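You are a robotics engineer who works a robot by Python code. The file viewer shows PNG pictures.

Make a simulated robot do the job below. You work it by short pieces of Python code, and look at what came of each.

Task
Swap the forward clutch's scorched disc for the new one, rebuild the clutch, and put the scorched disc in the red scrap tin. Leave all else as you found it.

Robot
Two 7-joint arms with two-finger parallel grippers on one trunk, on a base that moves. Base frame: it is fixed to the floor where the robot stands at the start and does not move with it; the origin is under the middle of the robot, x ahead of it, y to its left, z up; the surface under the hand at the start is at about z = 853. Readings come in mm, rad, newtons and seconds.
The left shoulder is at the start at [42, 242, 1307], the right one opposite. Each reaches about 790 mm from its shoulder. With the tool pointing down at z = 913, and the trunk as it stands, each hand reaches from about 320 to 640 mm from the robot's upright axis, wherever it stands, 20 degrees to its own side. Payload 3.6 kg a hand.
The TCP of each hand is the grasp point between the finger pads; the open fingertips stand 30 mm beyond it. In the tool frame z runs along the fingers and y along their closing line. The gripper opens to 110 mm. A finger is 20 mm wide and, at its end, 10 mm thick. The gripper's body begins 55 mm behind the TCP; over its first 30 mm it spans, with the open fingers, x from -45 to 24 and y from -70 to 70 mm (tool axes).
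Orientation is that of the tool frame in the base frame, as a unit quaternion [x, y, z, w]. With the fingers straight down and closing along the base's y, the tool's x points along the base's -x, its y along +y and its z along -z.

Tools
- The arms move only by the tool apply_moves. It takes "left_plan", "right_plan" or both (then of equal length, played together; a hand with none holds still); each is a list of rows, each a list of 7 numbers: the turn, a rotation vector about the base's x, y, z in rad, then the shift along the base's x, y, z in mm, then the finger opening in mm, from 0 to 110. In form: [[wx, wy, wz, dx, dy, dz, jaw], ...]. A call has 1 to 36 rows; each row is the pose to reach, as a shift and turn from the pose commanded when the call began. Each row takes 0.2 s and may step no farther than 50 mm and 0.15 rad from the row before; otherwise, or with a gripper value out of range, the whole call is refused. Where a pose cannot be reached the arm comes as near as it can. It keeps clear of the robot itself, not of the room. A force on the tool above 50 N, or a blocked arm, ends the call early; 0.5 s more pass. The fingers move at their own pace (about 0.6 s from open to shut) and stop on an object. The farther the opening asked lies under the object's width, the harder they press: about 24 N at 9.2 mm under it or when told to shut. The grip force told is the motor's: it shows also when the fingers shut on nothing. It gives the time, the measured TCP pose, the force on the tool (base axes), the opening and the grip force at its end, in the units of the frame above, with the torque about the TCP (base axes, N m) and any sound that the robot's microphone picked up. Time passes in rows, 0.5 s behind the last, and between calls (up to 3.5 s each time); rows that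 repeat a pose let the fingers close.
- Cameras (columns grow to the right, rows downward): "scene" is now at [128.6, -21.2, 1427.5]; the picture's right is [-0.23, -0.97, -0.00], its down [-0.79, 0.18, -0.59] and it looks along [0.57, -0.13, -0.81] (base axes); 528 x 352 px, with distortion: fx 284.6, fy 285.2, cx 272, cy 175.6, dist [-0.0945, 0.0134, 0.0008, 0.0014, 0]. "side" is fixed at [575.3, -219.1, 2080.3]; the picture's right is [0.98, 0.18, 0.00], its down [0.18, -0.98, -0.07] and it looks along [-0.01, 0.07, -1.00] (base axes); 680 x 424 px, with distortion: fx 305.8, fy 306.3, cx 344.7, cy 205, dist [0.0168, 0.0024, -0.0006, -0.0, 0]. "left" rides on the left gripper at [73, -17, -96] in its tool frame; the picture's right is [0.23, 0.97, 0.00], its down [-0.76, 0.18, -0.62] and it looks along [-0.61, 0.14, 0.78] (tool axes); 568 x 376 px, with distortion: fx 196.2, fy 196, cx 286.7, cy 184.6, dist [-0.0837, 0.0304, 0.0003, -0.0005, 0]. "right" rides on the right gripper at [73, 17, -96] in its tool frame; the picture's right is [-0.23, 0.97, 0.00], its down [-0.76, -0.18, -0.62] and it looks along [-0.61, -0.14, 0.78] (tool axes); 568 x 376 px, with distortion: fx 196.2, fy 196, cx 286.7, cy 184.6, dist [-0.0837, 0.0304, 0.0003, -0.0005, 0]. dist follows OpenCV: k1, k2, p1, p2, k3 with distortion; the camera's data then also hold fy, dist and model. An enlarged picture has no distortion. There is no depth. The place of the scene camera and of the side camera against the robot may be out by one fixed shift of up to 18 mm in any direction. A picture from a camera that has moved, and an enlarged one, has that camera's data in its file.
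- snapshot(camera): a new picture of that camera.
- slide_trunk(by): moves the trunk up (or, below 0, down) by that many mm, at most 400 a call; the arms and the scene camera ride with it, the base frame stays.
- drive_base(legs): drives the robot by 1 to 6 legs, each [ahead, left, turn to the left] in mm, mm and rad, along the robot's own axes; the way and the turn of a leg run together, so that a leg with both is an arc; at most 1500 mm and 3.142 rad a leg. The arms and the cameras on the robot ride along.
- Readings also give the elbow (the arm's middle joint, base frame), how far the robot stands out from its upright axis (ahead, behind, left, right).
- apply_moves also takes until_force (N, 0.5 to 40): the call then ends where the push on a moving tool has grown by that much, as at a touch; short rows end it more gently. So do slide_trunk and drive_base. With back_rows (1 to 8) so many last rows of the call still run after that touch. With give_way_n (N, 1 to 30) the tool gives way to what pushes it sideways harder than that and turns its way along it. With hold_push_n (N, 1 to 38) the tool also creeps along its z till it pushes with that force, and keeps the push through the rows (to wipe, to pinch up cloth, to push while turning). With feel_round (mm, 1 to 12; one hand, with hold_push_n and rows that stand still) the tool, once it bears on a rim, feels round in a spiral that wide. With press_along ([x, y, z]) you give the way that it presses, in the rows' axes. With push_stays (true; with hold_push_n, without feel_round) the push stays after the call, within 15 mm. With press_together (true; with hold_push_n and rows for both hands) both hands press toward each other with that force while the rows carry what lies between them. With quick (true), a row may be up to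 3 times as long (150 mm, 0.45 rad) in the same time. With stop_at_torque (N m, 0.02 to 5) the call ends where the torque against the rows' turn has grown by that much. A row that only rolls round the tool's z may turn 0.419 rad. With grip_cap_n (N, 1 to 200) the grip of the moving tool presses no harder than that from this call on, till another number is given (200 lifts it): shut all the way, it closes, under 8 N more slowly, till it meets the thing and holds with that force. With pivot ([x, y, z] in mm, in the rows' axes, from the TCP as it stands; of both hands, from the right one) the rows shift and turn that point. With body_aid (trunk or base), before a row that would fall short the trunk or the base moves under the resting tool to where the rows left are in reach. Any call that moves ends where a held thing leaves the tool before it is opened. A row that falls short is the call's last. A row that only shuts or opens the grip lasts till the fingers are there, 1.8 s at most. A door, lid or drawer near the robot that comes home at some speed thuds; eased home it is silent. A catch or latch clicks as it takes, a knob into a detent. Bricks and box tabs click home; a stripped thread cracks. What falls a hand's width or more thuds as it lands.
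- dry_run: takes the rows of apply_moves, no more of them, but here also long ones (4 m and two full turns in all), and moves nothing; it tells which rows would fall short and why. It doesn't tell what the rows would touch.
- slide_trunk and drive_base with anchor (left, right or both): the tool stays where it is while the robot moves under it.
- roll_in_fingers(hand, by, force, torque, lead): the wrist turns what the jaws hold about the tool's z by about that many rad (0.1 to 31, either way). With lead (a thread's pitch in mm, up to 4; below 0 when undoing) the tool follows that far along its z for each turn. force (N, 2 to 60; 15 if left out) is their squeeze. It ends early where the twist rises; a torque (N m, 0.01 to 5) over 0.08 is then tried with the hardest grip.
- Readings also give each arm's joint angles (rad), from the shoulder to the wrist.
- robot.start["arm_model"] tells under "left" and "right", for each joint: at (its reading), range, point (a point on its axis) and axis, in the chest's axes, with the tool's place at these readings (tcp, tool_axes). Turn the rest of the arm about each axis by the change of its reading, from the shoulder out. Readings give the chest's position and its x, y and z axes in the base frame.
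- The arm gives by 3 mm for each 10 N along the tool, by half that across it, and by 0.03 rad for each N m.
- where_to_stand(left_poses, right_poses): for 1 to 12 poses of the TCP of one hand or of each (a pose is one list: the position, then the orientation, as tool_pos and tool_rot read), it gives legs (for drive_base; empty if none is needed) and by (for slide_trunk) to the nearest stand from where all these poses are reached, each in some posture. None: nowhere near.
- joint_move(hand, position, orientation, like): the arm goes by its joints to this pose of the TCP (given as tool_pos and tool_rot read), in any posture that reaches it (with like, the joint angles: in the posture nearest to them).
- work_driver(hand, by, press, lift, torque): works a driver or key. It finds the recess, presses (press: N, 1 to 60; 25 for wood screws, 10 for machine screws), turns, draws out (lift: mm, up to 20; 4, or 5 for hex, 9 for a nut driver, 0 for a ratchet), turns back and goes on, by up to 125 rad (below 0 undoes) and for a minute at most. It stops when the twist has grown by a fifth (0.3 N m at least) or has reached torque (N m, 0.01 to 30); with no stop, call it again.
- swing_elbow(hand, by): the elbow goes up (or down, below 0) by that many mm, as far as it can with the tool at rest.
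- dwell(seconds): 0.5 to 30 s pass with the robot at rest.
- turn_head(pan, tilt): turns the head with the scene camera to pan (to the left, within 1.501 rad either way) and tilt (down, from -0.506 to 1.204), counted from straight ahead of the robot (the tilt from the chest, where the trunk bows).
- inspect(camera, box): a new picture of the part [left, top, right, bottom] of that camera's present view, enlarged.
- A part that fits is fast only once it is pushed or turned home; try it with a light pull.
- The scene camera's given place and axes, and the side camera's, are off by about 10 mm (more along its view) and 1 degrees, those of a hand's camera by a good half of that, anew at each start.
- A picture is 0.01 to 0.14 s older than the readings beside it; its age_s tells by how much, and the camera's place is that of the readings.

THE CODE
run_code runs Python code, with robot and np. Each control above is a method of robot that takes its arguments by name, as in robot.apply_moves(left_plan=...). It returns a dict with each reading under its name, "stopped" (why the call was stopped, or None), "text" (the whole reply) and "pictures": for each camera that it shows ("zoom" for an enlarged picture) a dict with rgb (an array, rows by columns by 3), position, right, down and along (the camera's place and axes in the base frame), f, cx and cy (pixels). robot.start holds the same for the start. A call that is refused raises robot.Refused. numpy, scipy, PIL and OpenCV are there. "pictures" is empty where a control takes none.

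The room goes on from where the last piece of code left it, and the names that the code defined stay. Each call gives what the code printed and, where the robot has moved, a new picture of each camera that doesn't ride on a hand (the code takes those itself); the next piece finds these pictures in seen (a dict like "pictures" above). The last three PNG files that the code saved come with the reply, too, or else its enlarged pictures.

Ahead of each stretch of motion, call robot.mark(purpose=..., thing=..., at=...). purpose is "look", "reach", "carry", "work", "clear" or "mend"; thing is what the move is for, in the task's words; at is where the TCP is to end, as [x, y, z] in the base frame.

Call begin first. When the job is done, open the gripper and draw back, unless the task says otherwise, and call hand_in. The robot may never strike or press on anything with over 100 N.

Request:
begin()

```text
The code runs in /workdir/runs/start0.
t: 0.0
left_tool_pos: [285.9, 0.5, 1060.9]
left_tool_rot: [0.0, 1.0, 0.0, 0.0]
left_ft_force: [0.2, -0.5, -0.3]
left_moment: [-0.01, 0.01, -0.01]
left_finger_gap: 109.9
left_finger_force: 0.0
left_joint angles: [1.751, 0.173, -1.868, 2.108, 1.972, -1.515, 2.367]
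left_elbow: [354.7, 267.7, 1335.4]
right_tool_pos: [328.1, -465.8, 1077.8]
right_tool_rot: [0.0, 1.0, 0.0, -0.001]
right_ft_force: [0.3, 0.0, -0.5]
right_moment: [0.0, -0.02, 0.01]
right_finger_gap: 109.9
right_finger_force: 0.0
right_joint angles: [0.412, 1.672, -0.553, 2.037, 2.049, -1.613, 0.901]
right_elbow: [58.4, -554.1, 1332.1]
trunk travel left (down, up): [-422.0, 341.0]
robot x, y, heading: [0.5, 0.9, -0.002]
stands out: [415.0, 274.0, 338.0, 619.0]
chest position: [22.2, 0.3, 1308.6]
chest axes: [[0.9981, 0.0, -0.0609], [0.0, 1.0, 0.0002], [0.0609, -0.0002, 0.9981]]
head pan, tilt: [-0.229, 0.944]
at 0 s; pictures: scene, side
```

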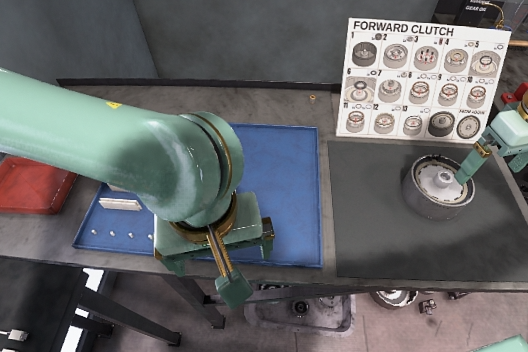

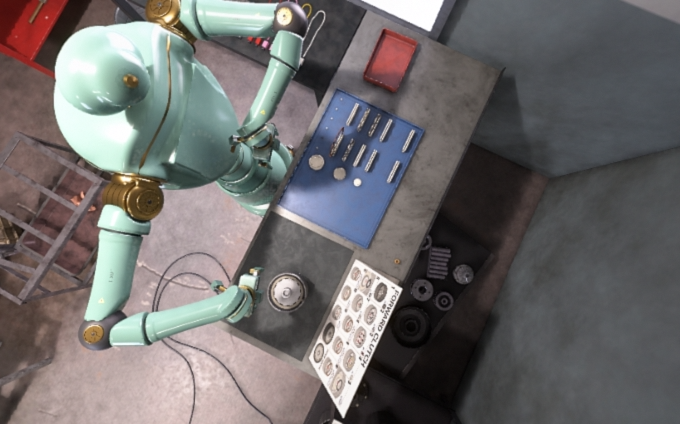

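```python
import cv2, os
from PIL import Image
print(robot.start.keys())
for k,v in robot.start['pictures'].items():
    print(k, {a:b for a,b in v.items() if a!='rgb'})
def save(p,name,scale=1):
    im=Image.fromarray(p['rgb'] if isinstance(p,dict) else p)
    if scale!=1: im=im.resize((int(im.width*scale),int(im.height*scale)),Image.LANCZOS)
    im.save(name)
r=robot.inspect(camera='scene',box=[330,10,515,145])
print(r['text'])
save(r['pictures']['zoom'],'sheet.png')
r=robot.inspect(camera='scene',box=[390,140,490,230])
save(r['pictures']['zoom'],'clutch.png')
r=robot.inspect(camera='side',box=[270,80,440,250])
save(r['pictures']['zoom'],'tray.png')
print(robot.start['arm_model'])
```

```text
dict_keys(['stopped', 'text', 't', 'left_tool_pos', 'left_tool_rot', 'left_ft_force', 'left_moment', 'left_finger_gap', 'left_finger_force', 'left_joint angles', 'left_elbow', 'right_tool_pos', 'right_tool_rot', 'right_ft_force', 'right_moment', 'right_finger_gap', 'right_finger_force', 'right_joint angles', 'right_elbow', 'trunk travel left (down, up)', 'robot x, y, heading', 'stands out', 'chest position', 'chest axes', 'head pan, tilt', 'pictures', 'arm_model'])
scene {'position': array([ 128.6,  -21.2, 1427.5]), 'right': array([-2.263e-01, -9.741e-01, -1.000e-04]), 'down': array([-0.7897,  0.1835, -0.5854]), 'along': array([ 0.5703, -0.1324, -0.8107]), 'f': 284.6, 'cx': 272.0, 'cy': 175.6, 'fy': 285.2, 'dist': array([-0.0945,  0.0134,  0.0008,  0.0014,  0.    ]), 'model': 'radial', 'age_s': 0.019}
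right {'position': array([ 255.7, -448.5, 1172.7]), 'right': array([ 0.2267,  0.974 , -0.0016]), 'down': array([ 0.7631, -0.1766,  0.6217]), 'along': array([ 0.6052, -0.1422, -0.7832]), 'f': 196.2, 'cx': 286.7, 'cy': 184.6, 'fy': 196.0, 'dist': array([-0.0837,  0.0304,  0.0003, -0.0005,  0.    ]), 'model': 'radial', 'age_s': 0.035}
left {'position': array([ 212.8,  -18.5, 1156.2]), 'right': array([-2.268e-01,  9.739e-01,  1.000e-04]), 'down': array([0.7611, 0.1772, 0.624 ]), 'along': array([ 0.6077,  0.1416, -0.7815]), 'f': 196.2, 'cx': 286.7, 'cy': 184.6, 'fy': 196.0, 'dist': array([-0.0837,  0.0304,  0.0003, -0.0005,  0.    ]), 'model': 'radial', 'age_s': 0.043}
side {'position': array([ 575.3, -219.1, 2080.3]), 'right': array([0.9844, 0.1761, 0.    ]), 'down': array([ 0.1757, -0.9818, -0.072 ]), 'along': array([-0.0127,  0.0708, -0.9974]), 'f': 305.8, 'cx': 344.7, 'cy': 205.0, 'fy': 306.3, 'dist': array([ 0.0168,  0.0024, -0.0006, -0.    ,  0.    ]), 'model': 'radial', 'age_s': 0.036}
2.31 times; it has an f, cx and cy of its own
{'left': {'at': [1.74987, 0.17314, -1.86733, 2.10888, 1.97205, -1.51495, 2.36632], 'range': [[-1.15192, 2.96706], [-0.40143, 2.56563], [-2.56563, 2.56563], [0.03491, 2.51327], [-2.86234, 2.86234], [-2.86234, 2.86234], [-3.00197, 3.00197]], 'point': [[19.5, 174.0, 0.2], [19.5, 242.0, 0.2], [110.2, 258.1, 16.6], [328.2, 268.3, 47.5], [326.8, 175.8, 19.3], [265.6, 0.1, -41.7], [268.9, 0.1, -96.6]], 'axis': [[0.0, -1.0, 0.0002], [-0.1784, 0.0002, 0.984], [-0.9692, -0.1723, -0.1757], [0.1211, 0.2877, -0.95], [0.3128, 0.8973, 0.3116], [-0.6354, 0.6185, 0.4623], [-0.0608, 0.0001, 0.9981]], 'slides': [False, False, False, False, False, False, False], 'tcp': [277.1, 0.1, -231.4], 'tool_axes': [[-0.9982, -0.0001, -0.0608], [-0.0001, 1.0, -0.0001], [0.0608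, -0.0001, -0.9981]]}, 'right': {'at': [0.41225, 1.6729, -0.55257, 2.03662, 2.04832, -1.61321, 0.90094], 'range': [[-1.15192, 2.96706], [-0.40143, 2.56563], [-2.56563, 2.56563], [0.03491, 2.51327], [-2.86234, 2.86234], [-2.86234, 2.86234], [-3.00197, 3.00197]], 'point': [[19.5, -173.4, 0.3], [19.5, -241.4, 0.3], [15.7, -334.5, 9.0], [35.6, -553.4, 25.5], [130.6, -543.2, 11.0], [307.3, -465.1, -21.3], [310.6, -465.1, -76.2]], 'axis': [[0.0, -1.0, 0.0002], [-0.9161, -0.0001, -0.4009], [-0.0409, -0.9948, 0.0935], [0.1414, 0.0869, 0.9861], [0.9021, 0.399, -0.1645], [0.7085, -0.537, -0.4578], [0.0604, -0.0008, -0.9982]], 'slides': [False, False, False, False, False, False, False], 'tcp': [318.8, -465.2, -210.9], 'tool_axes': [[-0.9982, -0.0015, -0.0604], [-0.0015, 1.0, -0.0009], [0.0604, -0.0008, -0.9982]]}}
at 0 s; pictures: sheet.png, clutch.png, tray.png
```

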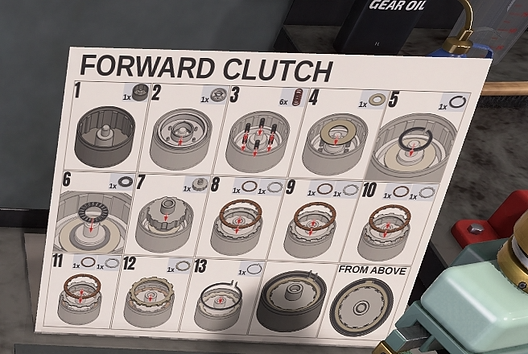

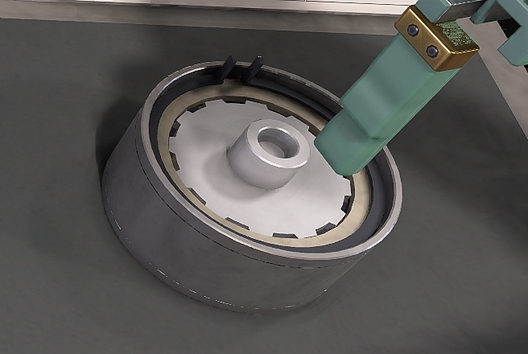

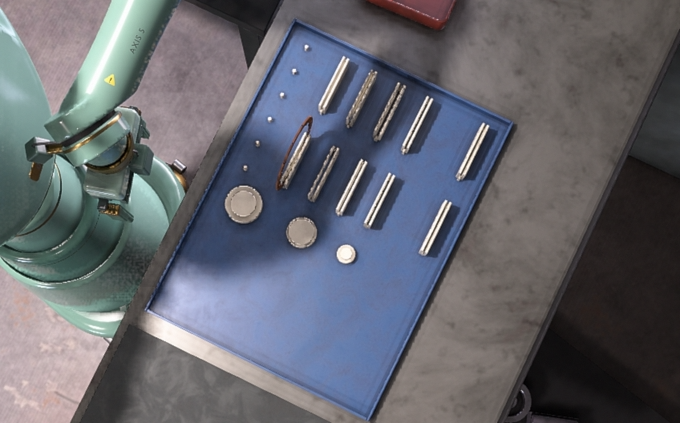

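```python
def zoom(cam,box,name,scale=1):
    r=robot.inspect(camera=cam,box=box)
    p=r['pictures']['zoom']; save(p,name,scale); return p
zoom('scene',[342,34,428,92],'s1.png',2)
zoom('scene',[422,34,508,92],'s2.png',2)
zoom('scene',[336,85,422,142],'s3.png',2)
```

```text
at 0 s; pictures: s1.png, s2.png, s3.png
```

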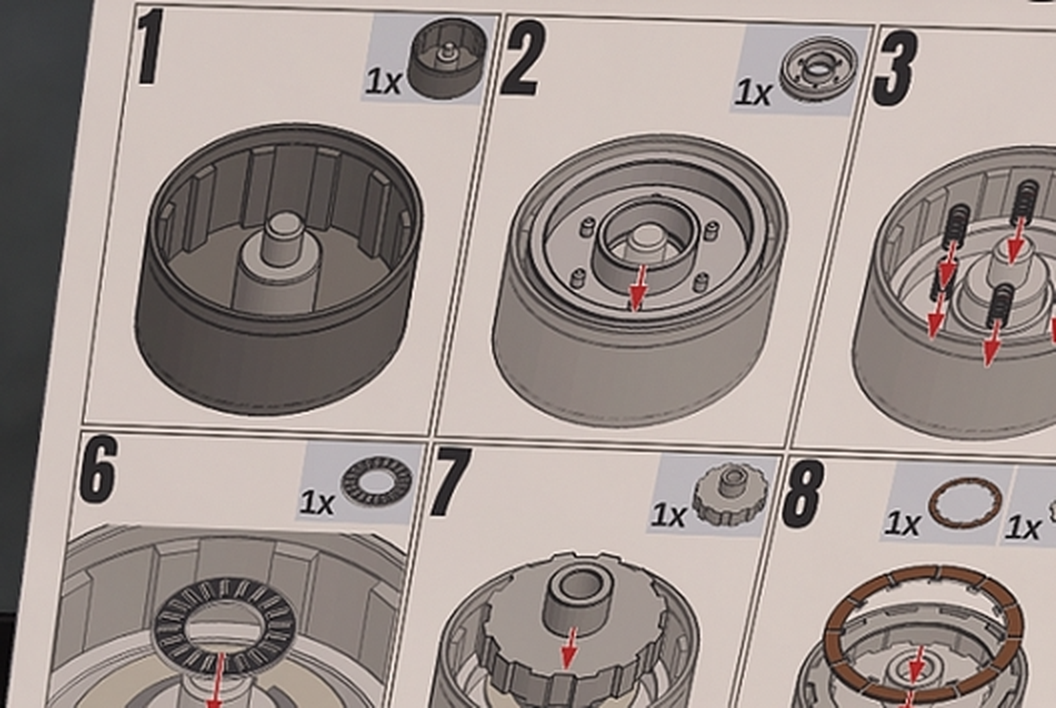

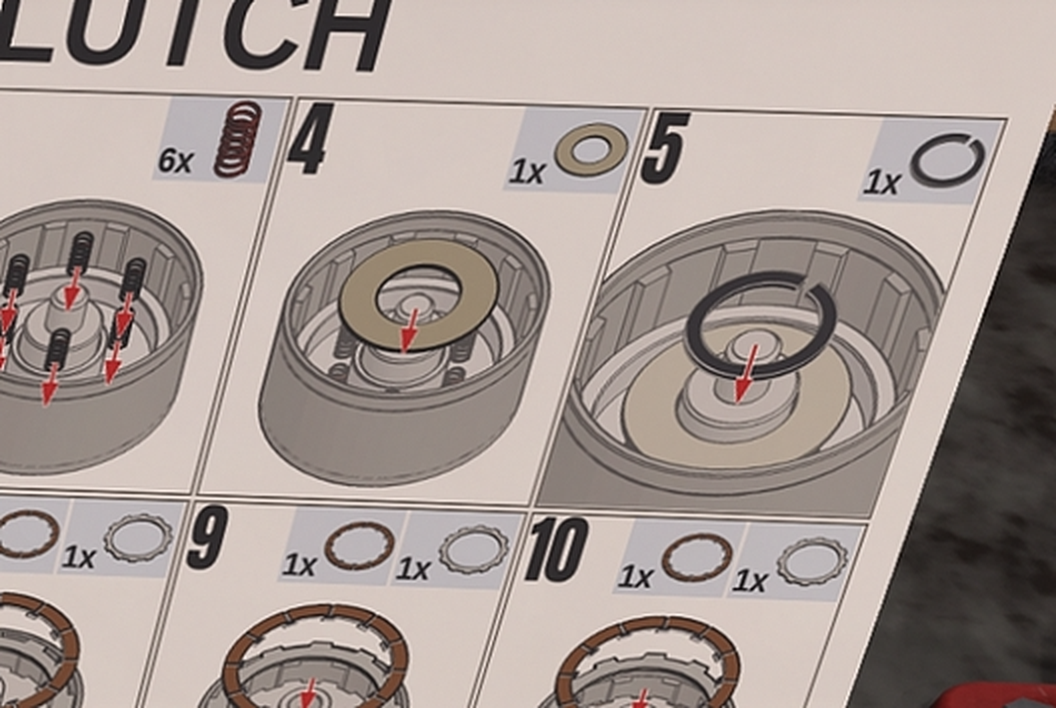

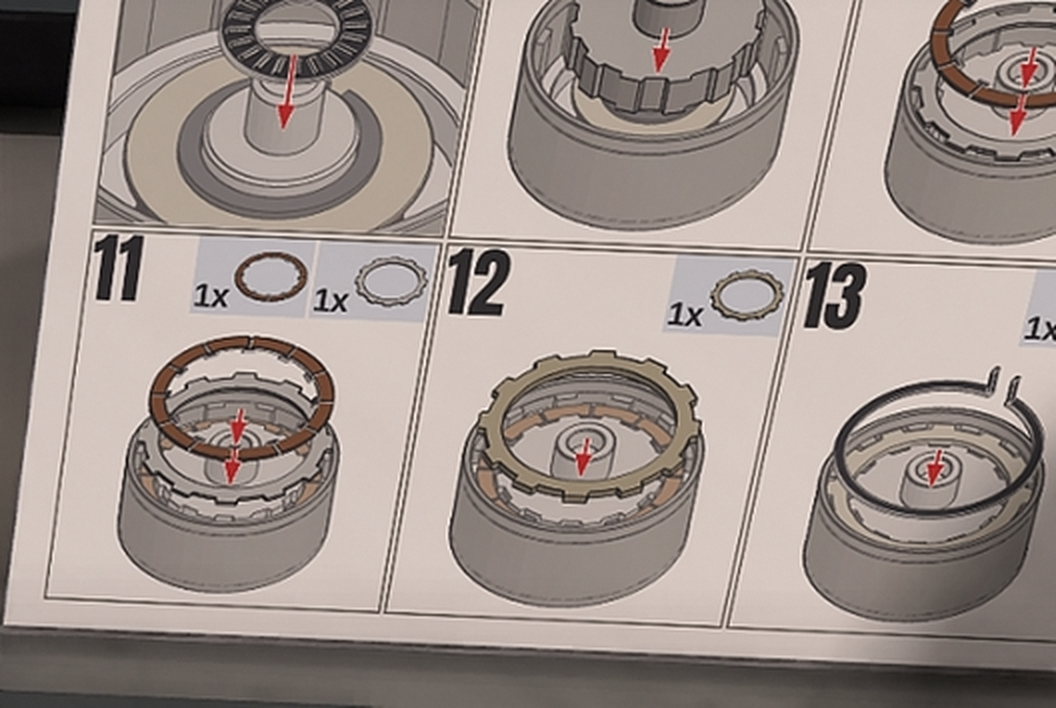

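```python
zoom('scene',[412,85,498,142],'s4.png',2)
save(robot.snapshot(camera='right')['pictures']['right'],'r.png',2)
save(robot.snapshot(camera='left')['pictures']['left'],'l.png',2)
```

```text
at 0 s; pictures: s4.png, r.png, l.png
```

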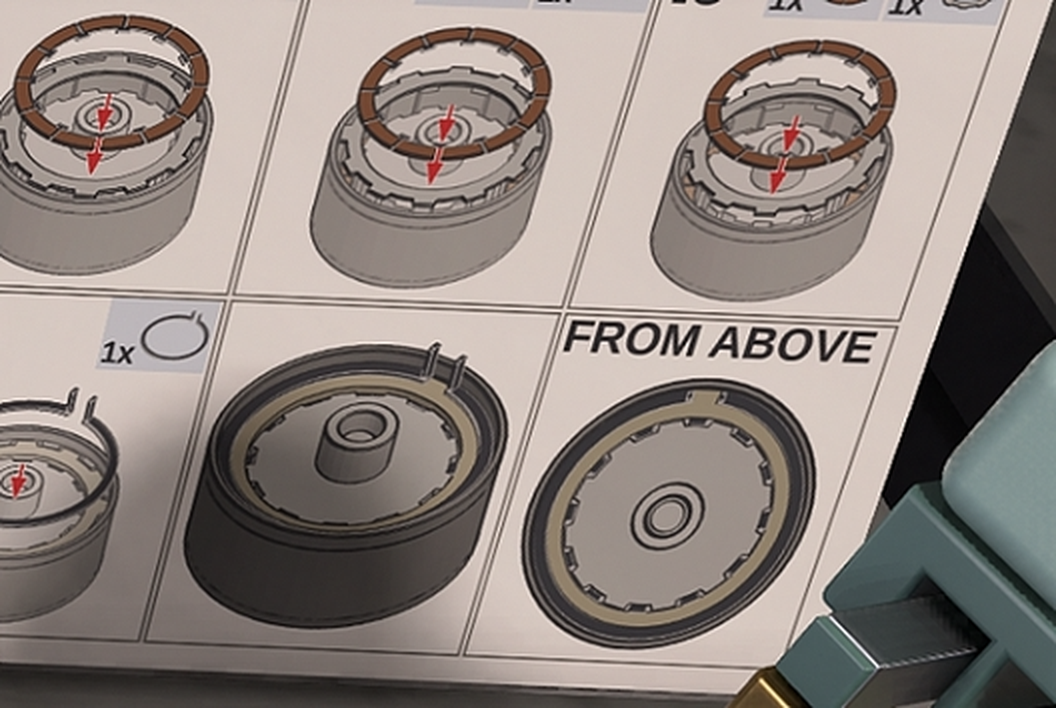

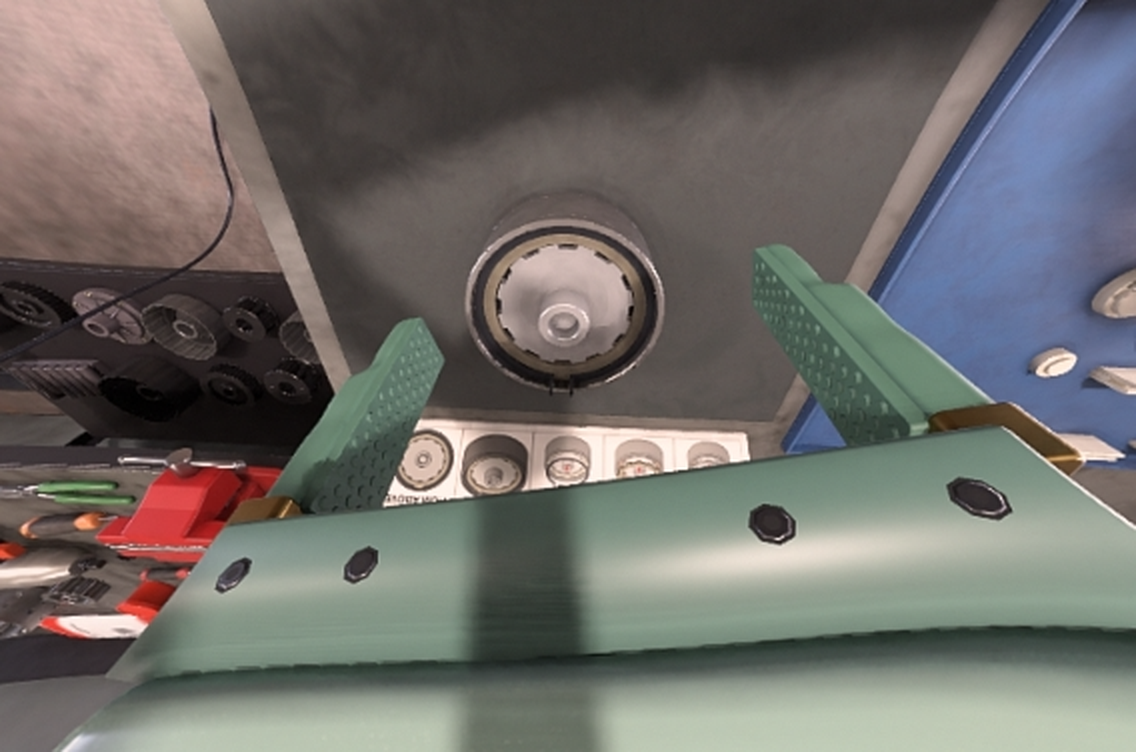

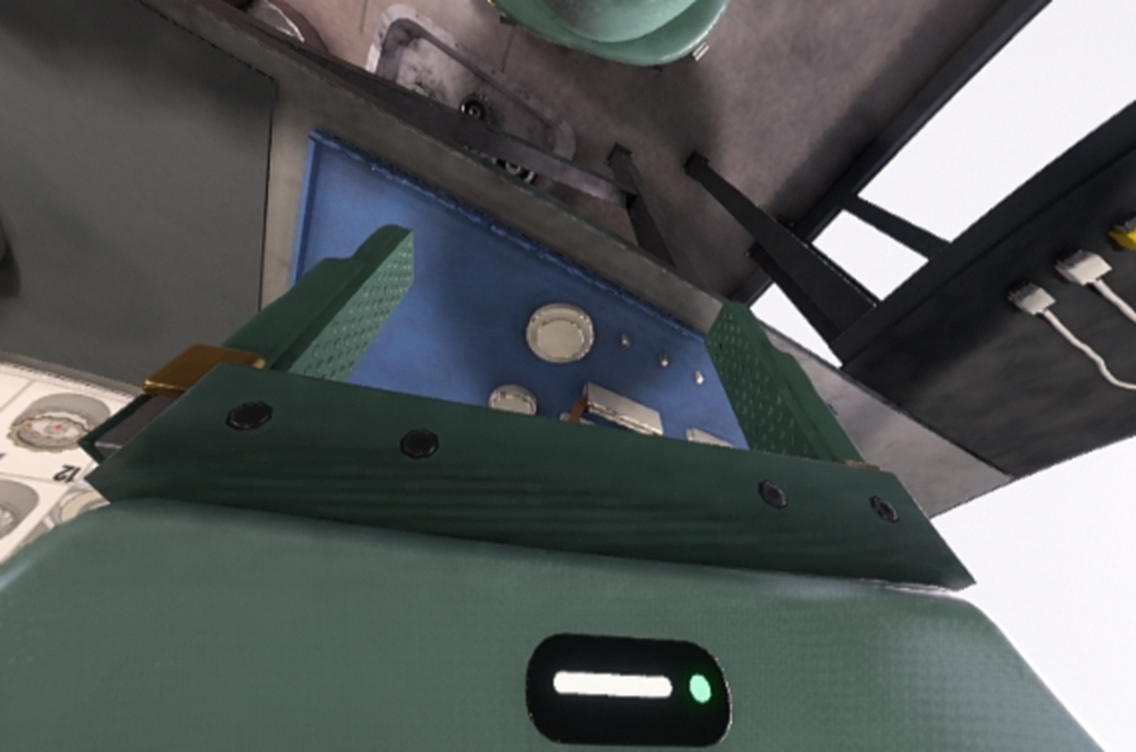

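```python
zr=zoom('right',[222,90,342,205],'zr.png',2)
zs=zoom('side',[255,262,320,322],'zs.png',2)
zc=zoom('scene',[398,148,482,224],'zc.png',2)
for z in (zr,zs,zc): print(z['rgb'].shape,{a:b for a,b in z.items() if a!='rgb'})
```

```text
(377, 568, 3) {'position': array([ 255.7, -448.5, 1172.7]), 'right': array([ 0.2267,  0.974 , -0.0016]), 'down': array([ 0.7631, -0.1766,  0.6217]), 'along': array([ 0.6052, -0.1422, -0.7832]), 'f': 627.0, 'cx': 299.4, 'cy': 310.6, 'age_s': 0.035}
(423, 680, 3) {'position': array([ 575.3, -219.1, 2080.3]), 'right': array([0.9844, 0.1761, 0.    ]), 'down': array([ 0.1757, -0.9818, -0.072 ]), 'along': array([-0.0127,  0.0708, -0.9974]), 'f': 2167.3, 'cx': 744.5, 'cy': -403.0, 'age_s': 0.036}
(354, 528, 3) {'position': array([ 128.6,  -21.2, 1427.5]), 'right': array([-2.263e-01, -9.741e-01, -1.000e-04]), 'down': array([-0.7897,  0.1835, -0.5854]), 'along': array([ 0.5703, -0.1324, -0.8107]), 'f': 1259.8, 'cx': -509.5, 'cy': 129.2, 'age_s': 0.019}
at 0 s; pictures: zr.png, zs.png, zc.png
```

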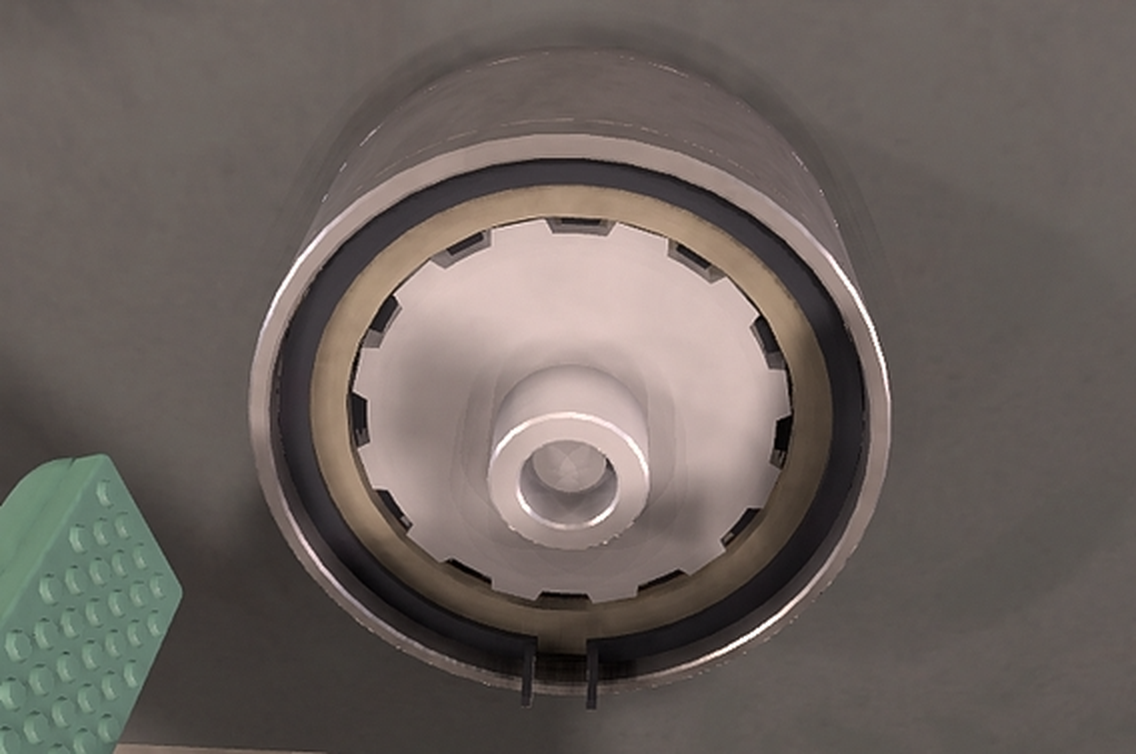

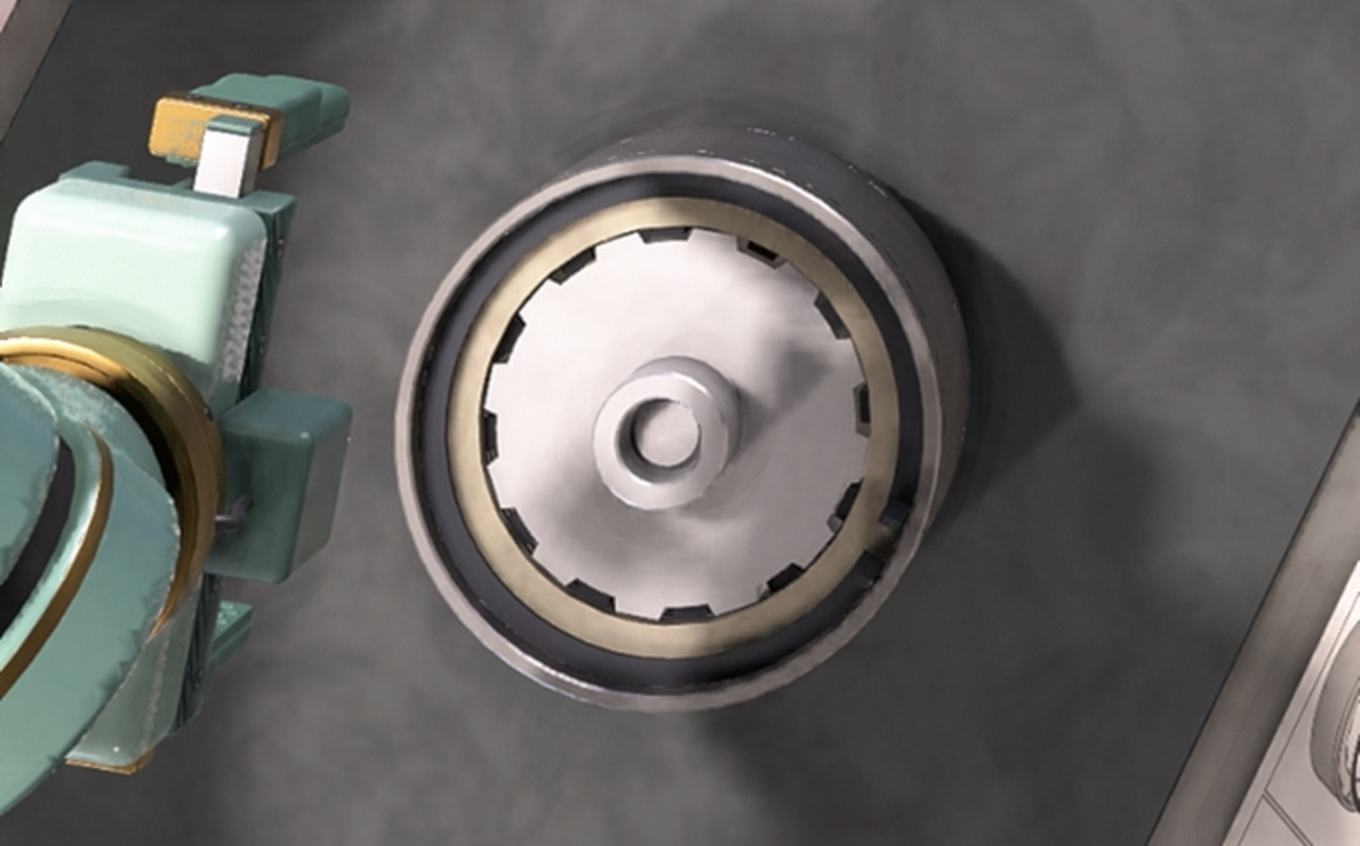

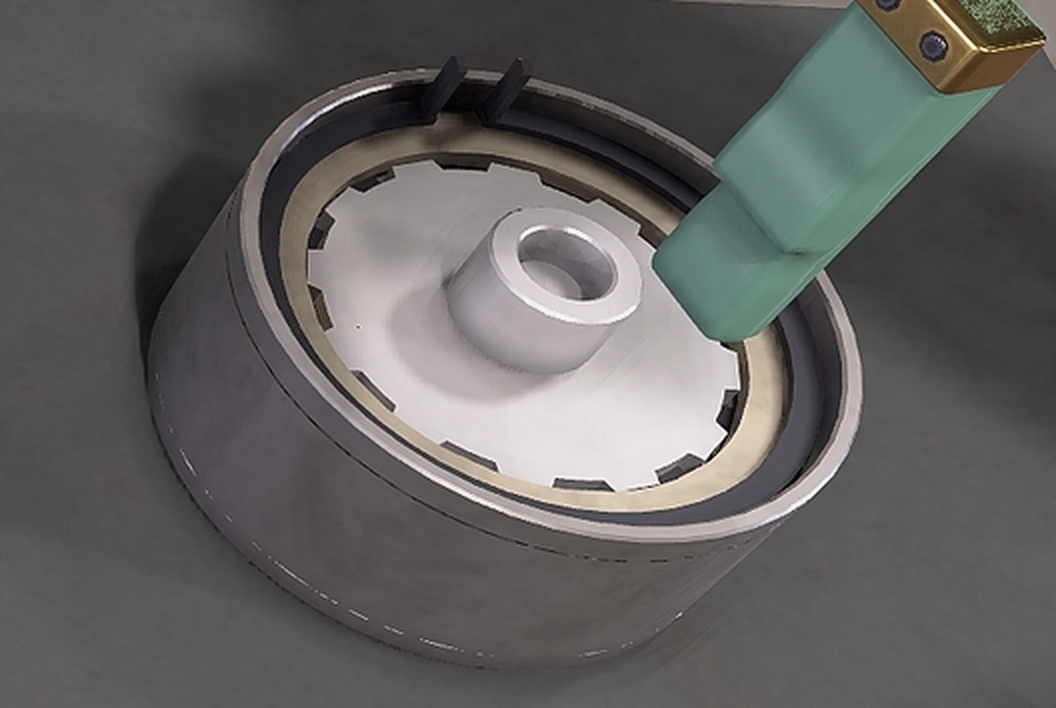

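```python
from scipy.spatial.transform import Rotation as Rot
from scipy.optimize import least_squares
np.set_printoptions(precision=2,suppress=True,linewidth=160)
def Kd(p):
    K=np.array([[p['f'],0,p['cx']],[0,p.get('fy',p['f']),p['cy']],[0,0,1.]])
    return K,np.array(p.get('dist',np.zeros(5)),float)
def Rm(p):
    R=np.array([p['right'],p['down'],p['along']],float)
    U,_,Vt=np.linalg.svd(R); return U@Vt
def ray(p,u,v,s=1):
    if s!=1: u=(u+.5)/s-.5; v=(v+.5)/s-.5
    K,d=Kd(p)
    x=cv2.undistortPointsIter(np.array([[[u,v]]],float),K,d,None,None,(3,50,1e-9))[0,0]
    w=Rm(p).T@np.array([x[0],x[1],1.]); return np.array(p['position'],float),w/np.linalg.norm(w)
def onz(p,u,v,z,s=1):
    o,w=ray(p,u,v,s); return o+w*(z-o[2])/w[2]
def proj(p,X,s=1):
    X=np.atleast_2d(np.array(X,float)); K,d=Kd(p)
    c=(X-p['position'])@Rm(p).T
    uv=cv2.projectPoints(c,np.zeros(3),np.zeros(3),K,d)[0][:,0]
    return (uv+.5)*s-.5
def tri(rays):
    A=np.zeros((3,3));b=np.zeros(3)
    for o,w in rays:
        M=np.eye(3)-np.outer(w,w);A+=M;b+=M@o
    X=np.linalg.solve(A,b)
    return X,[round(float(np.linalg.norm(np.cross(X-o,w))),1) for o,w in rays]
def circfit(P):
    P=np.array(P)[:,:2]
    A=np.c_[2*P,np.ones(len(P))];b=(P**2).sum(1)
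    c=np.linalg.lstsq(A,b,rcond=None)[0];r=np.sqrt(c[2]+c[0]**2+c[1]**2)
    return c[:2],r,np.abs(np.linalg.norm(P-c[:2],axis=1)-r).max()
print('boss',tri([ray(zr,568,484,2),ray(zs,662,438,2),ray(zc,567,263,2)]), tri([ray(zr,568,484,2),ray(zc,567,263,2)]),tri([ray(zr,568,484,2),ray(zs,662,438,2)]))
rimr=[(570,134),(400,177),(300,265),(249,410),(290,555),(400,655),(750,645),(850,545),(890,410),(850,280),(730,172)]
for z in (905,910,915,920,925,930):
    print(z,circfit([onz(zr,u,v,z,2) for u,v in rimr]), 
      circfit([onz(zs,u,v,z,2) for u,v in [(395,435),(480,222),(670,155),(860,235),(941,435),(850,640),(665,712),(470,625)]]),
      circfit([onz(zc,u,v,z,2) for u,v in [(237,228),(300,105),(410,68),(640,112),(864,380),(800,505),(650,543),(400,452),(285,335)]]))
t1=zoom('side',[305,90,385,150],'t1.png',2)
t2=zoom('side',[345,110,425,190],'t2.png',2)
t3=zoom('side',[300,122,370,192],'t3.png',2)
```

```text
boss (array([ 404.01, -494.73,  916.49]), [6.4, 3.7, 6.2]) (array([ 402.42, -491.23,  919.1 ]), [5.9, 5.9]) (array([ 405.01, -493.44,  927.12]), [2.5, 2.5])
905 (array([ 410.84, -492.91]), np.float64(78.20152829796822), np.float64(1.0998335491178182)) (array([ 402.77, -499.2 ]), np.float64(73.01294728808091), np.float64(1.614956879557269)) (array([ 397.81, -491.39]), np.float64(73.64661850780779), np.float64(1.7892179584138859))
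910 (array([ 407.95, -492.08]), np.float64(76.74090954006653), np.float64(1.0792912714007343)) (array([ 403.5 , -498.01]), np.float64(72.70233320109229), np.float64(1.6080864767662888)) (array([ 395.23, -486.89]), np.float64(72.94186617758969), np.float64(1.77209625546476))
915 (array([ 405.05, -491.25]), np.float64(75.28029078216703), np.float64(1.058748993680041)) (array([ 404.23, -496.82]), np.float64(72.3917191141042), np.float64(1.601216073974328)) (array([ 392.65, -482.39]), np.float64(72.23711384737305), np.float64(1.7549745525139429))
920 (array([ 402.15, -490.42]), np.float64(73.81967202426294), np.float64(1.0382067159647477)) (array([ 404.97, -495.63]), np.float64(72.08110502710679), np.float64(1.5943456711916753)) (array([ 390.08, -477.89]), np.float64(71.53236151715551), np.float64(1.737852849564021))
925 (array([ 399.25, -489.59]), np.float64(72.35905326636488), np.float64(1.0176644382424769)) (array([ 405.7 , -494.44]), np.float64(71.77049094011917), np.float64(1.5874752683997997)) (array([ 387.5 , -473.39]), np.float64(70.82760918693805), np.float64(1.7207311466147388))
930 (array([ 396.36, -488.76]), np.float64(70.8984345084658), np.float64(0.9971221605225935)) (array([ 406.44, -493.24]), np.float64(71.45987685312825), np.float64(1.5806048656106242)) (array([ 384.93, -468.89]), np.float64(70.12285685672003), np.float64(1.703609443665556))
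at 0 s; pictures: t1.png, t2.png, t3.png
```

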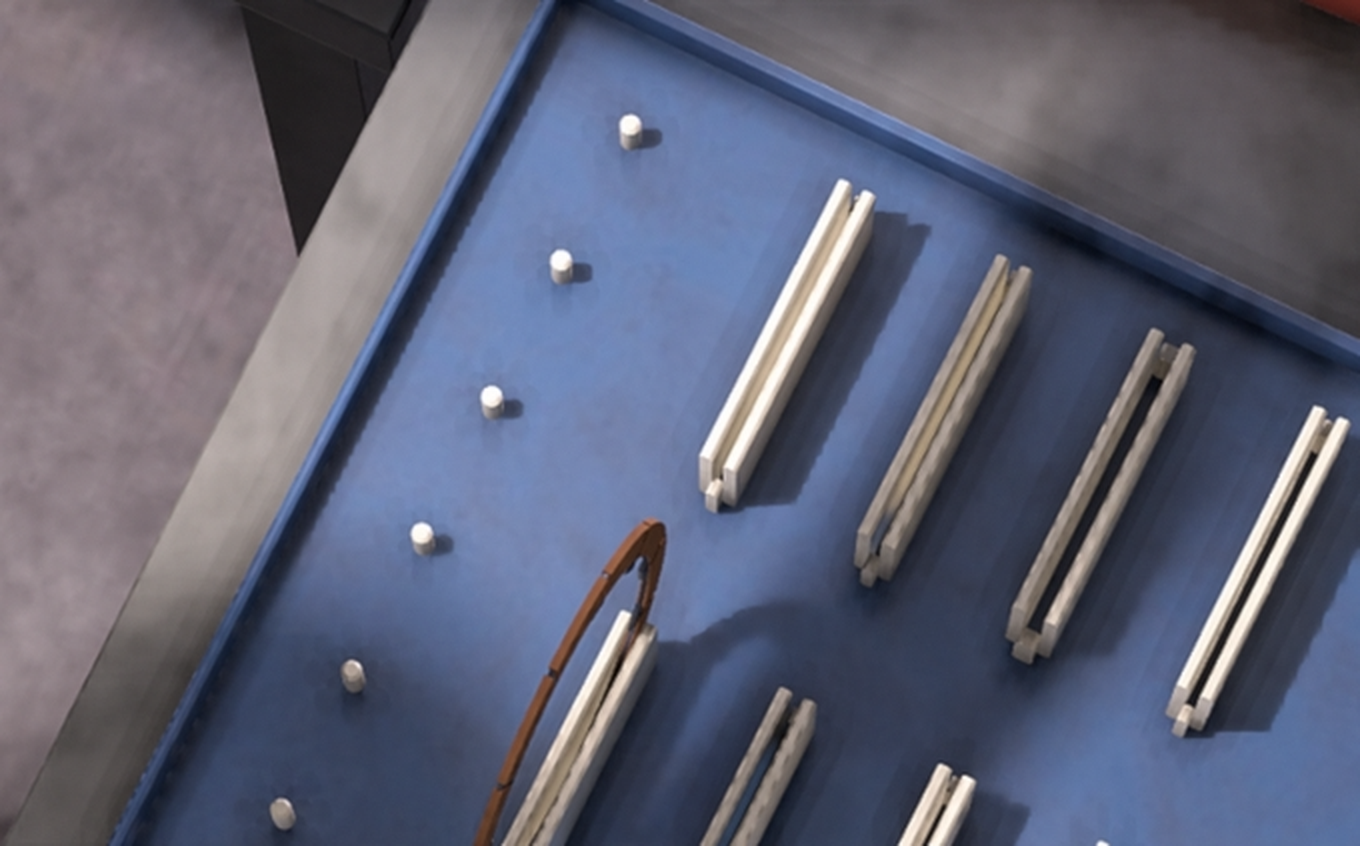

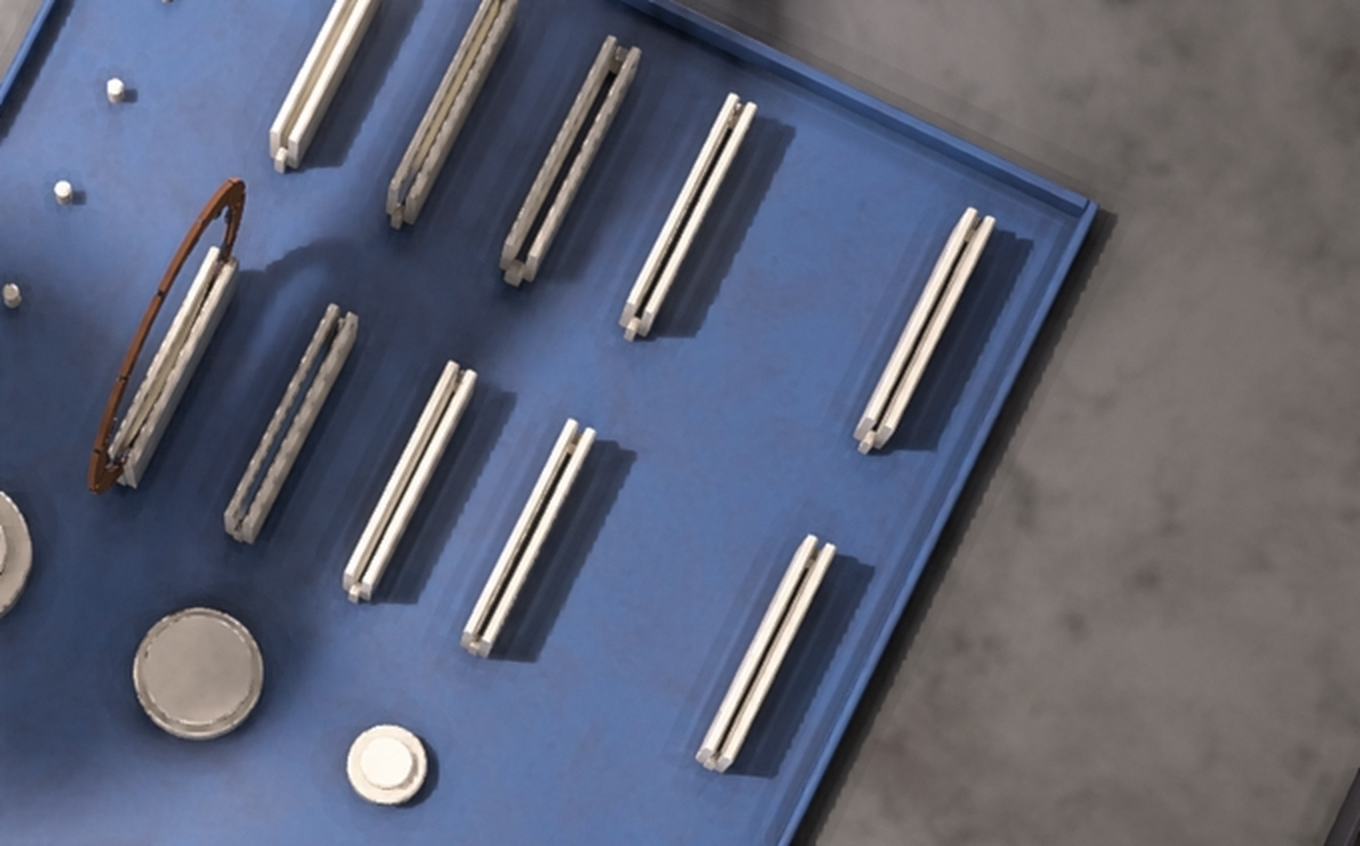

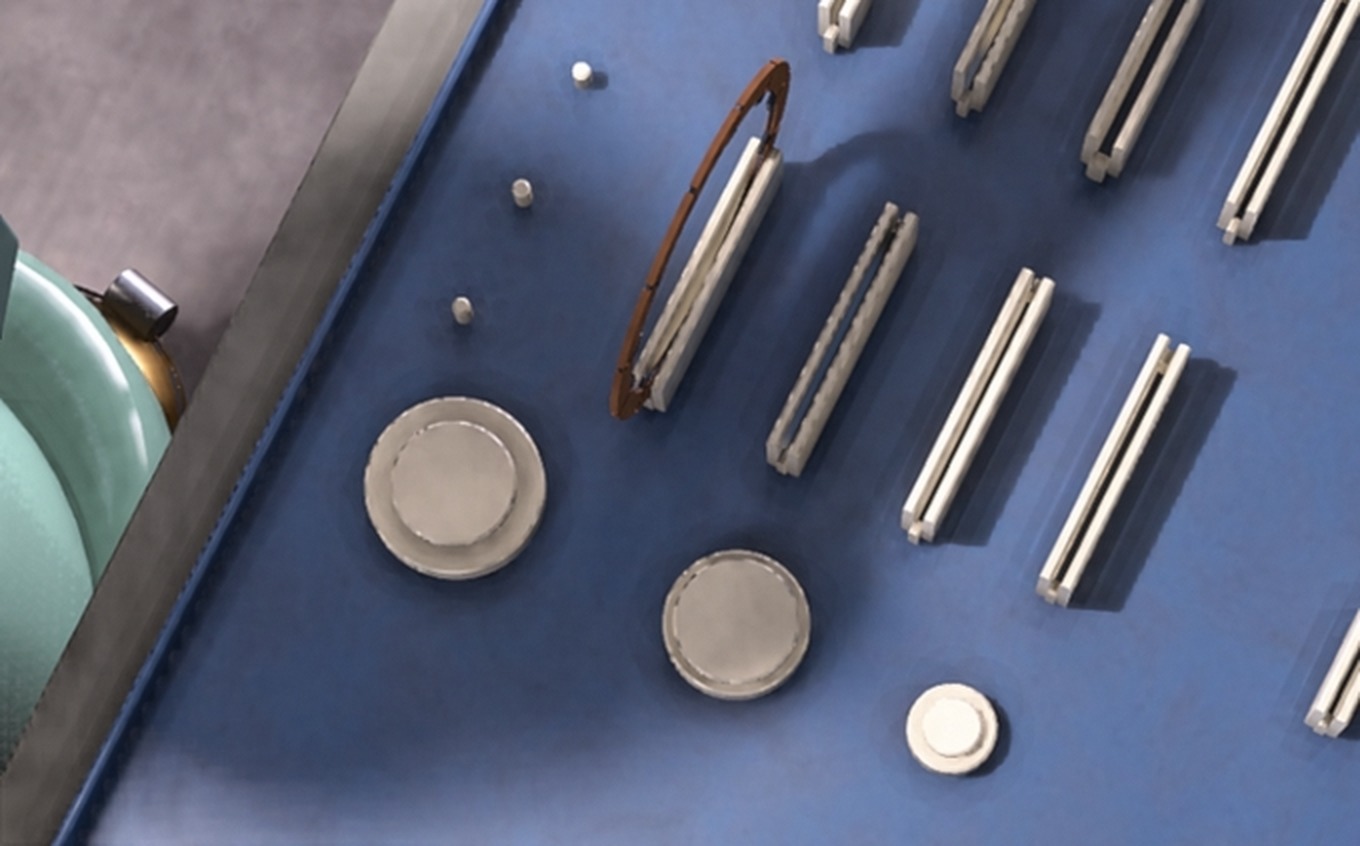

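```python
f1=zoom('right',[365,110,485,230],'f1.png',2)
f2=zoom('scene',[445,110,528,195],'f2.png',2)
f3=zoom('scene',[410,148,450,176],'f3.png',2)
S=robot.start['pictures']['side']
for n,(u,v) in dict(tinA=(383,29),tinB=(418,40),tinC=(396,92),tinD=(364,79),trayA=(337,89),trayB=(424,129),trayC=(368,248),trayD=(278,207),matA=(272,214),matB=(231,283),matC=(232,325),matD=(310,367),matE=(352,255),sheetA=(356,260),sheetB=(308,358)).items():
    print(n,onz(S,u,v,856))
print('slot ends',onz(t3,768,146,880,2),onz(t3,643,385,880,2))
print('disc ends',onz(t3,778,62,917,2),onz(t3,624,415,917,2))
for n,(u,v) in dict(big=(454,483),mid=(736,620),small=(952,727)).items(): print(n,onz(t3,u,v,865,2))
```

```text
tinA [587.52 616.8  856.  ]
tinB [738.38 595.41 856.  ]
tinC [685.42 362.48 856.  ]
tinD [546.49 393.49 856.  ]
trayA [444.41 332.43 856.  ]
trayB [823.35 229.99 856.  ]
trayC [ 680.96 -284.18  856.  ]
trayD [ 297.93 -187.18  856.  ]
matA [ 279.7  -218.92  856.  ]
matB [ 174.01 -512.96  856.  ]
matC [ 210.83 -669.02  856.  ]
matD [ 538.21 -770.41  856.  ]
matE [ 623.19 -322.47  856.  ]
sheetA [ 642.2  -338.96  856.  ]
sheetB [ 524.43 -739.12  856.  ]
slot ends [500.34 143.78 880.  ] [474.1   57.86 880.  ]
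disc ends [500.96 160.13 917.  ] [473.01  38.74 917.  ]
big [417.05  17.84 865.  ]
mid [517.23 -10.85 865.  ]
small [593.71 -33.39 865.  ]
at 0 s; pictures: f1.png, f2.png, f3.png
```

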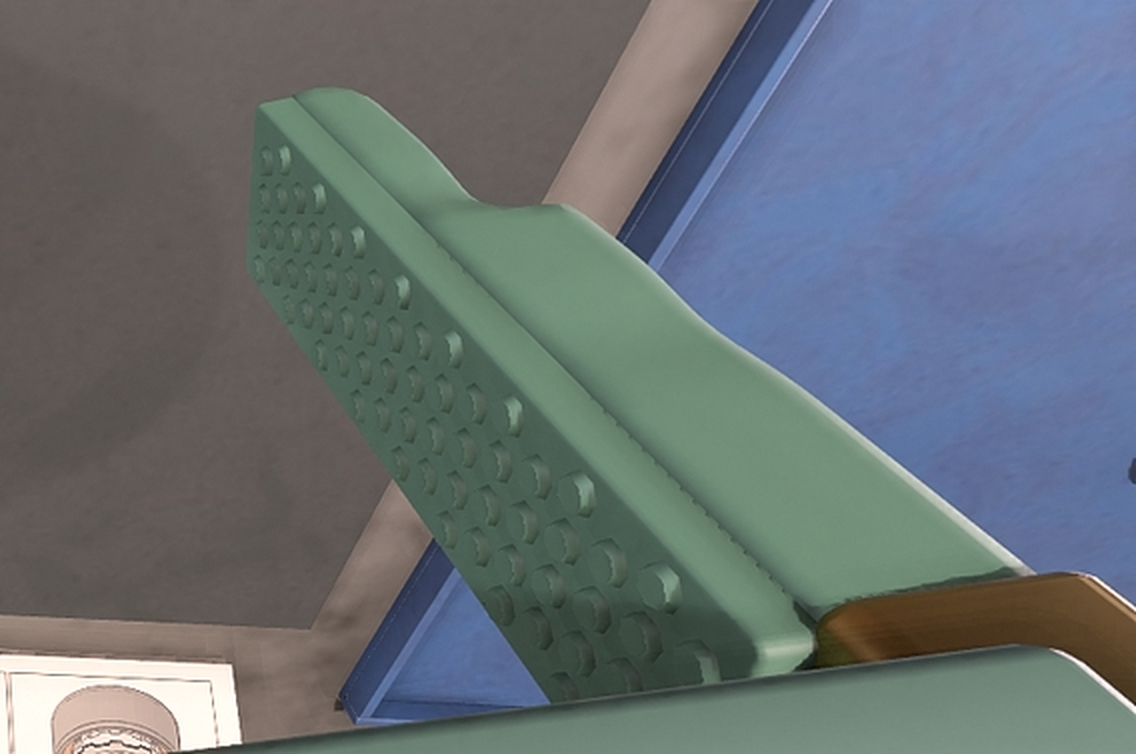

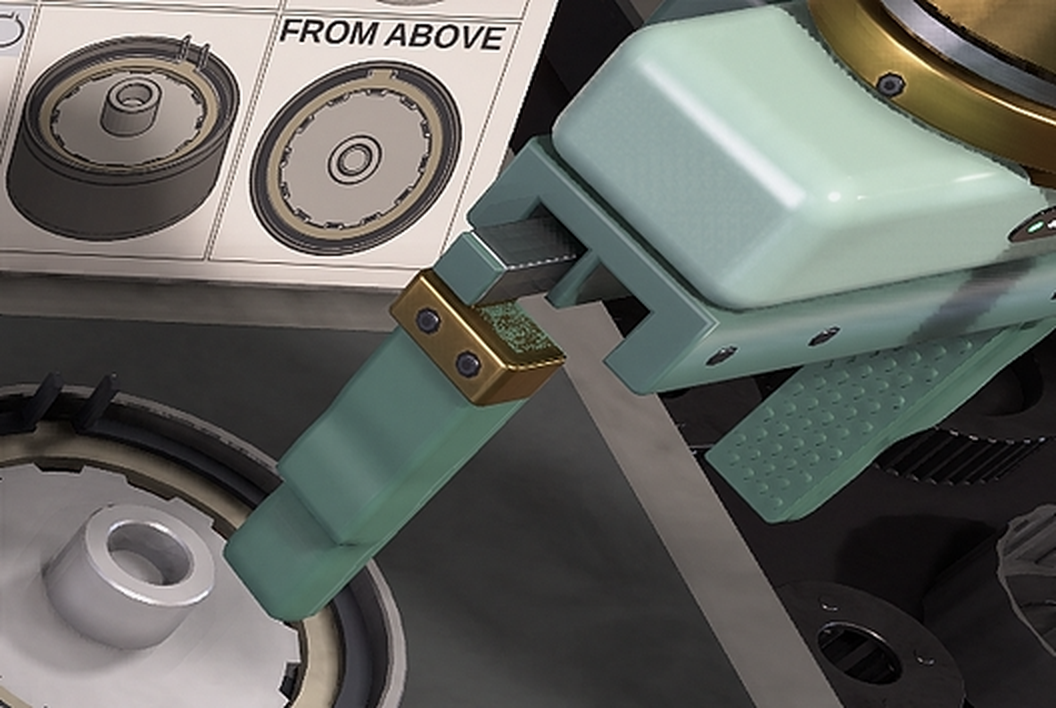

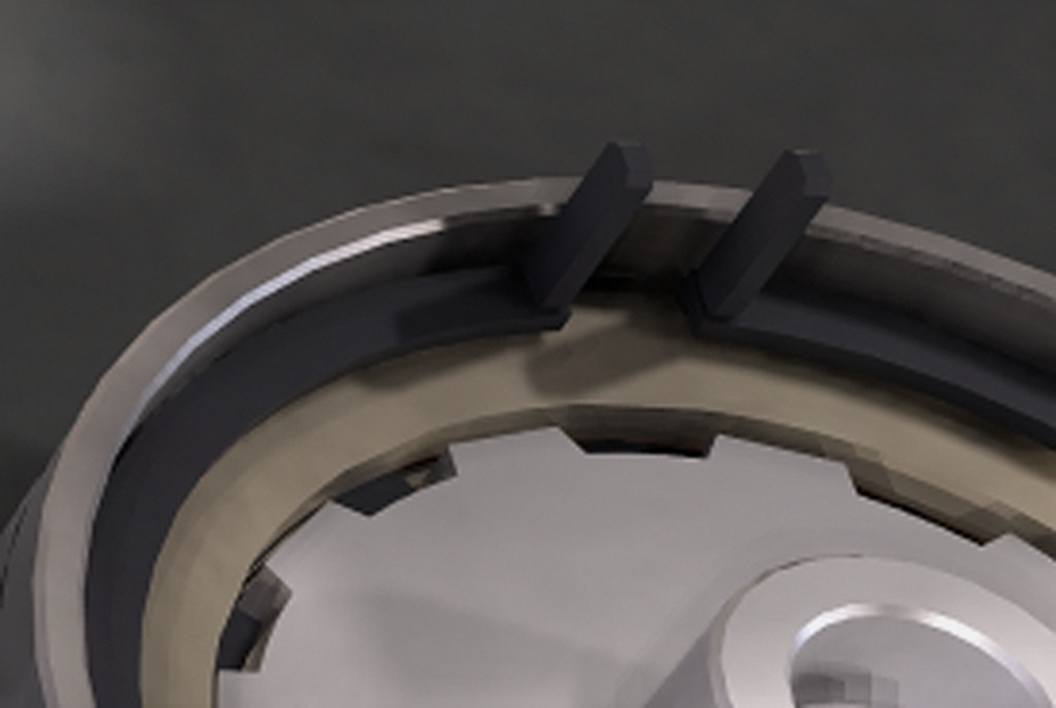

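```python
def pose(r,h):
    return np.array(r[h+'_tool_pos'],float),Rot.from_quat(r[h+'_tool_rot'])
P0,R0=pose(robot.start,'right')
def ray_tool(p,u,v,s,P,R):
    o,w=ray(p,u,v,s); return R.inv().apply(o-P),R.inv().apply(w)
o,w=ray_tool(f1,0,0,2,P0,R0);print('cam in tool',o)
for u,v in [(258,106),(292,96),(330,87),(370,97),(470,197),(510,206),(562,205),(640,255),(705,320),(1025,572),(757,640),(815,632)]:
    o,w=ray_tool(f1,u,v,2,P0,R0); print((u,v),o+w*(10-o[0])/w[0])
o,w=ray_tool(f1,246,268,2,P0,R0); print('far corner',o+w*(-10-o[0])/w[0])
f4=zoom('right',[140,150,260,270],'f4.png',2)
# ears
print('earL top',tri([ray(zr,526,703,2),ray(zc,459,62,2)]), 'earR top', tri([ray(zr,592,705,2),ray(zc,522,63,2)]))
print('earL top',tri([ray(zr,592,705,2),ray(zc,459,62,2)]), 'earR top', tri([ray(zr,526,703,2),ray(zc,522,63,2)]))
```

```text
cam in tool [ 72.59  17.3  -94.76]
(258, 106) [10.   66.4  34.16]
(292, 96) [10.   70.36 34.85]
(330, 87) [10.   74.57 35.08]
(370, 97) [10.   76.99 30.59]
(470, 197) [10.   75.62  6.18]
(510, 206) [10.   77.69  3.32]
(562, 205) [10.   81.31  1.82]
(640, 255) [10.   82.15 -7.95]
(705, 320) [ 10.    81.02 -17.91]
(1025, 572) [ 10.    80.9  -45.84]
(757, 640) [ 10.    65.45 -47.93]
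(815, 632) [ 10.    68.5  -47.95]
far corner [-10.    65.47  32.3 ]
earL top (array([ 481.44, -522.64,  900.06]), [7.5, 7.5]) earR top (array([ 447.29, -494.86,  945.36]), [6.9, 6.9])
earL top (array([ 464.98, -499.14,  924.81]), [7.3, 7.3]) earR top (array([ 461.52, -516.11,  923.69]), [7.2, 7.2])
at 0 s; pictures: f4.png
```

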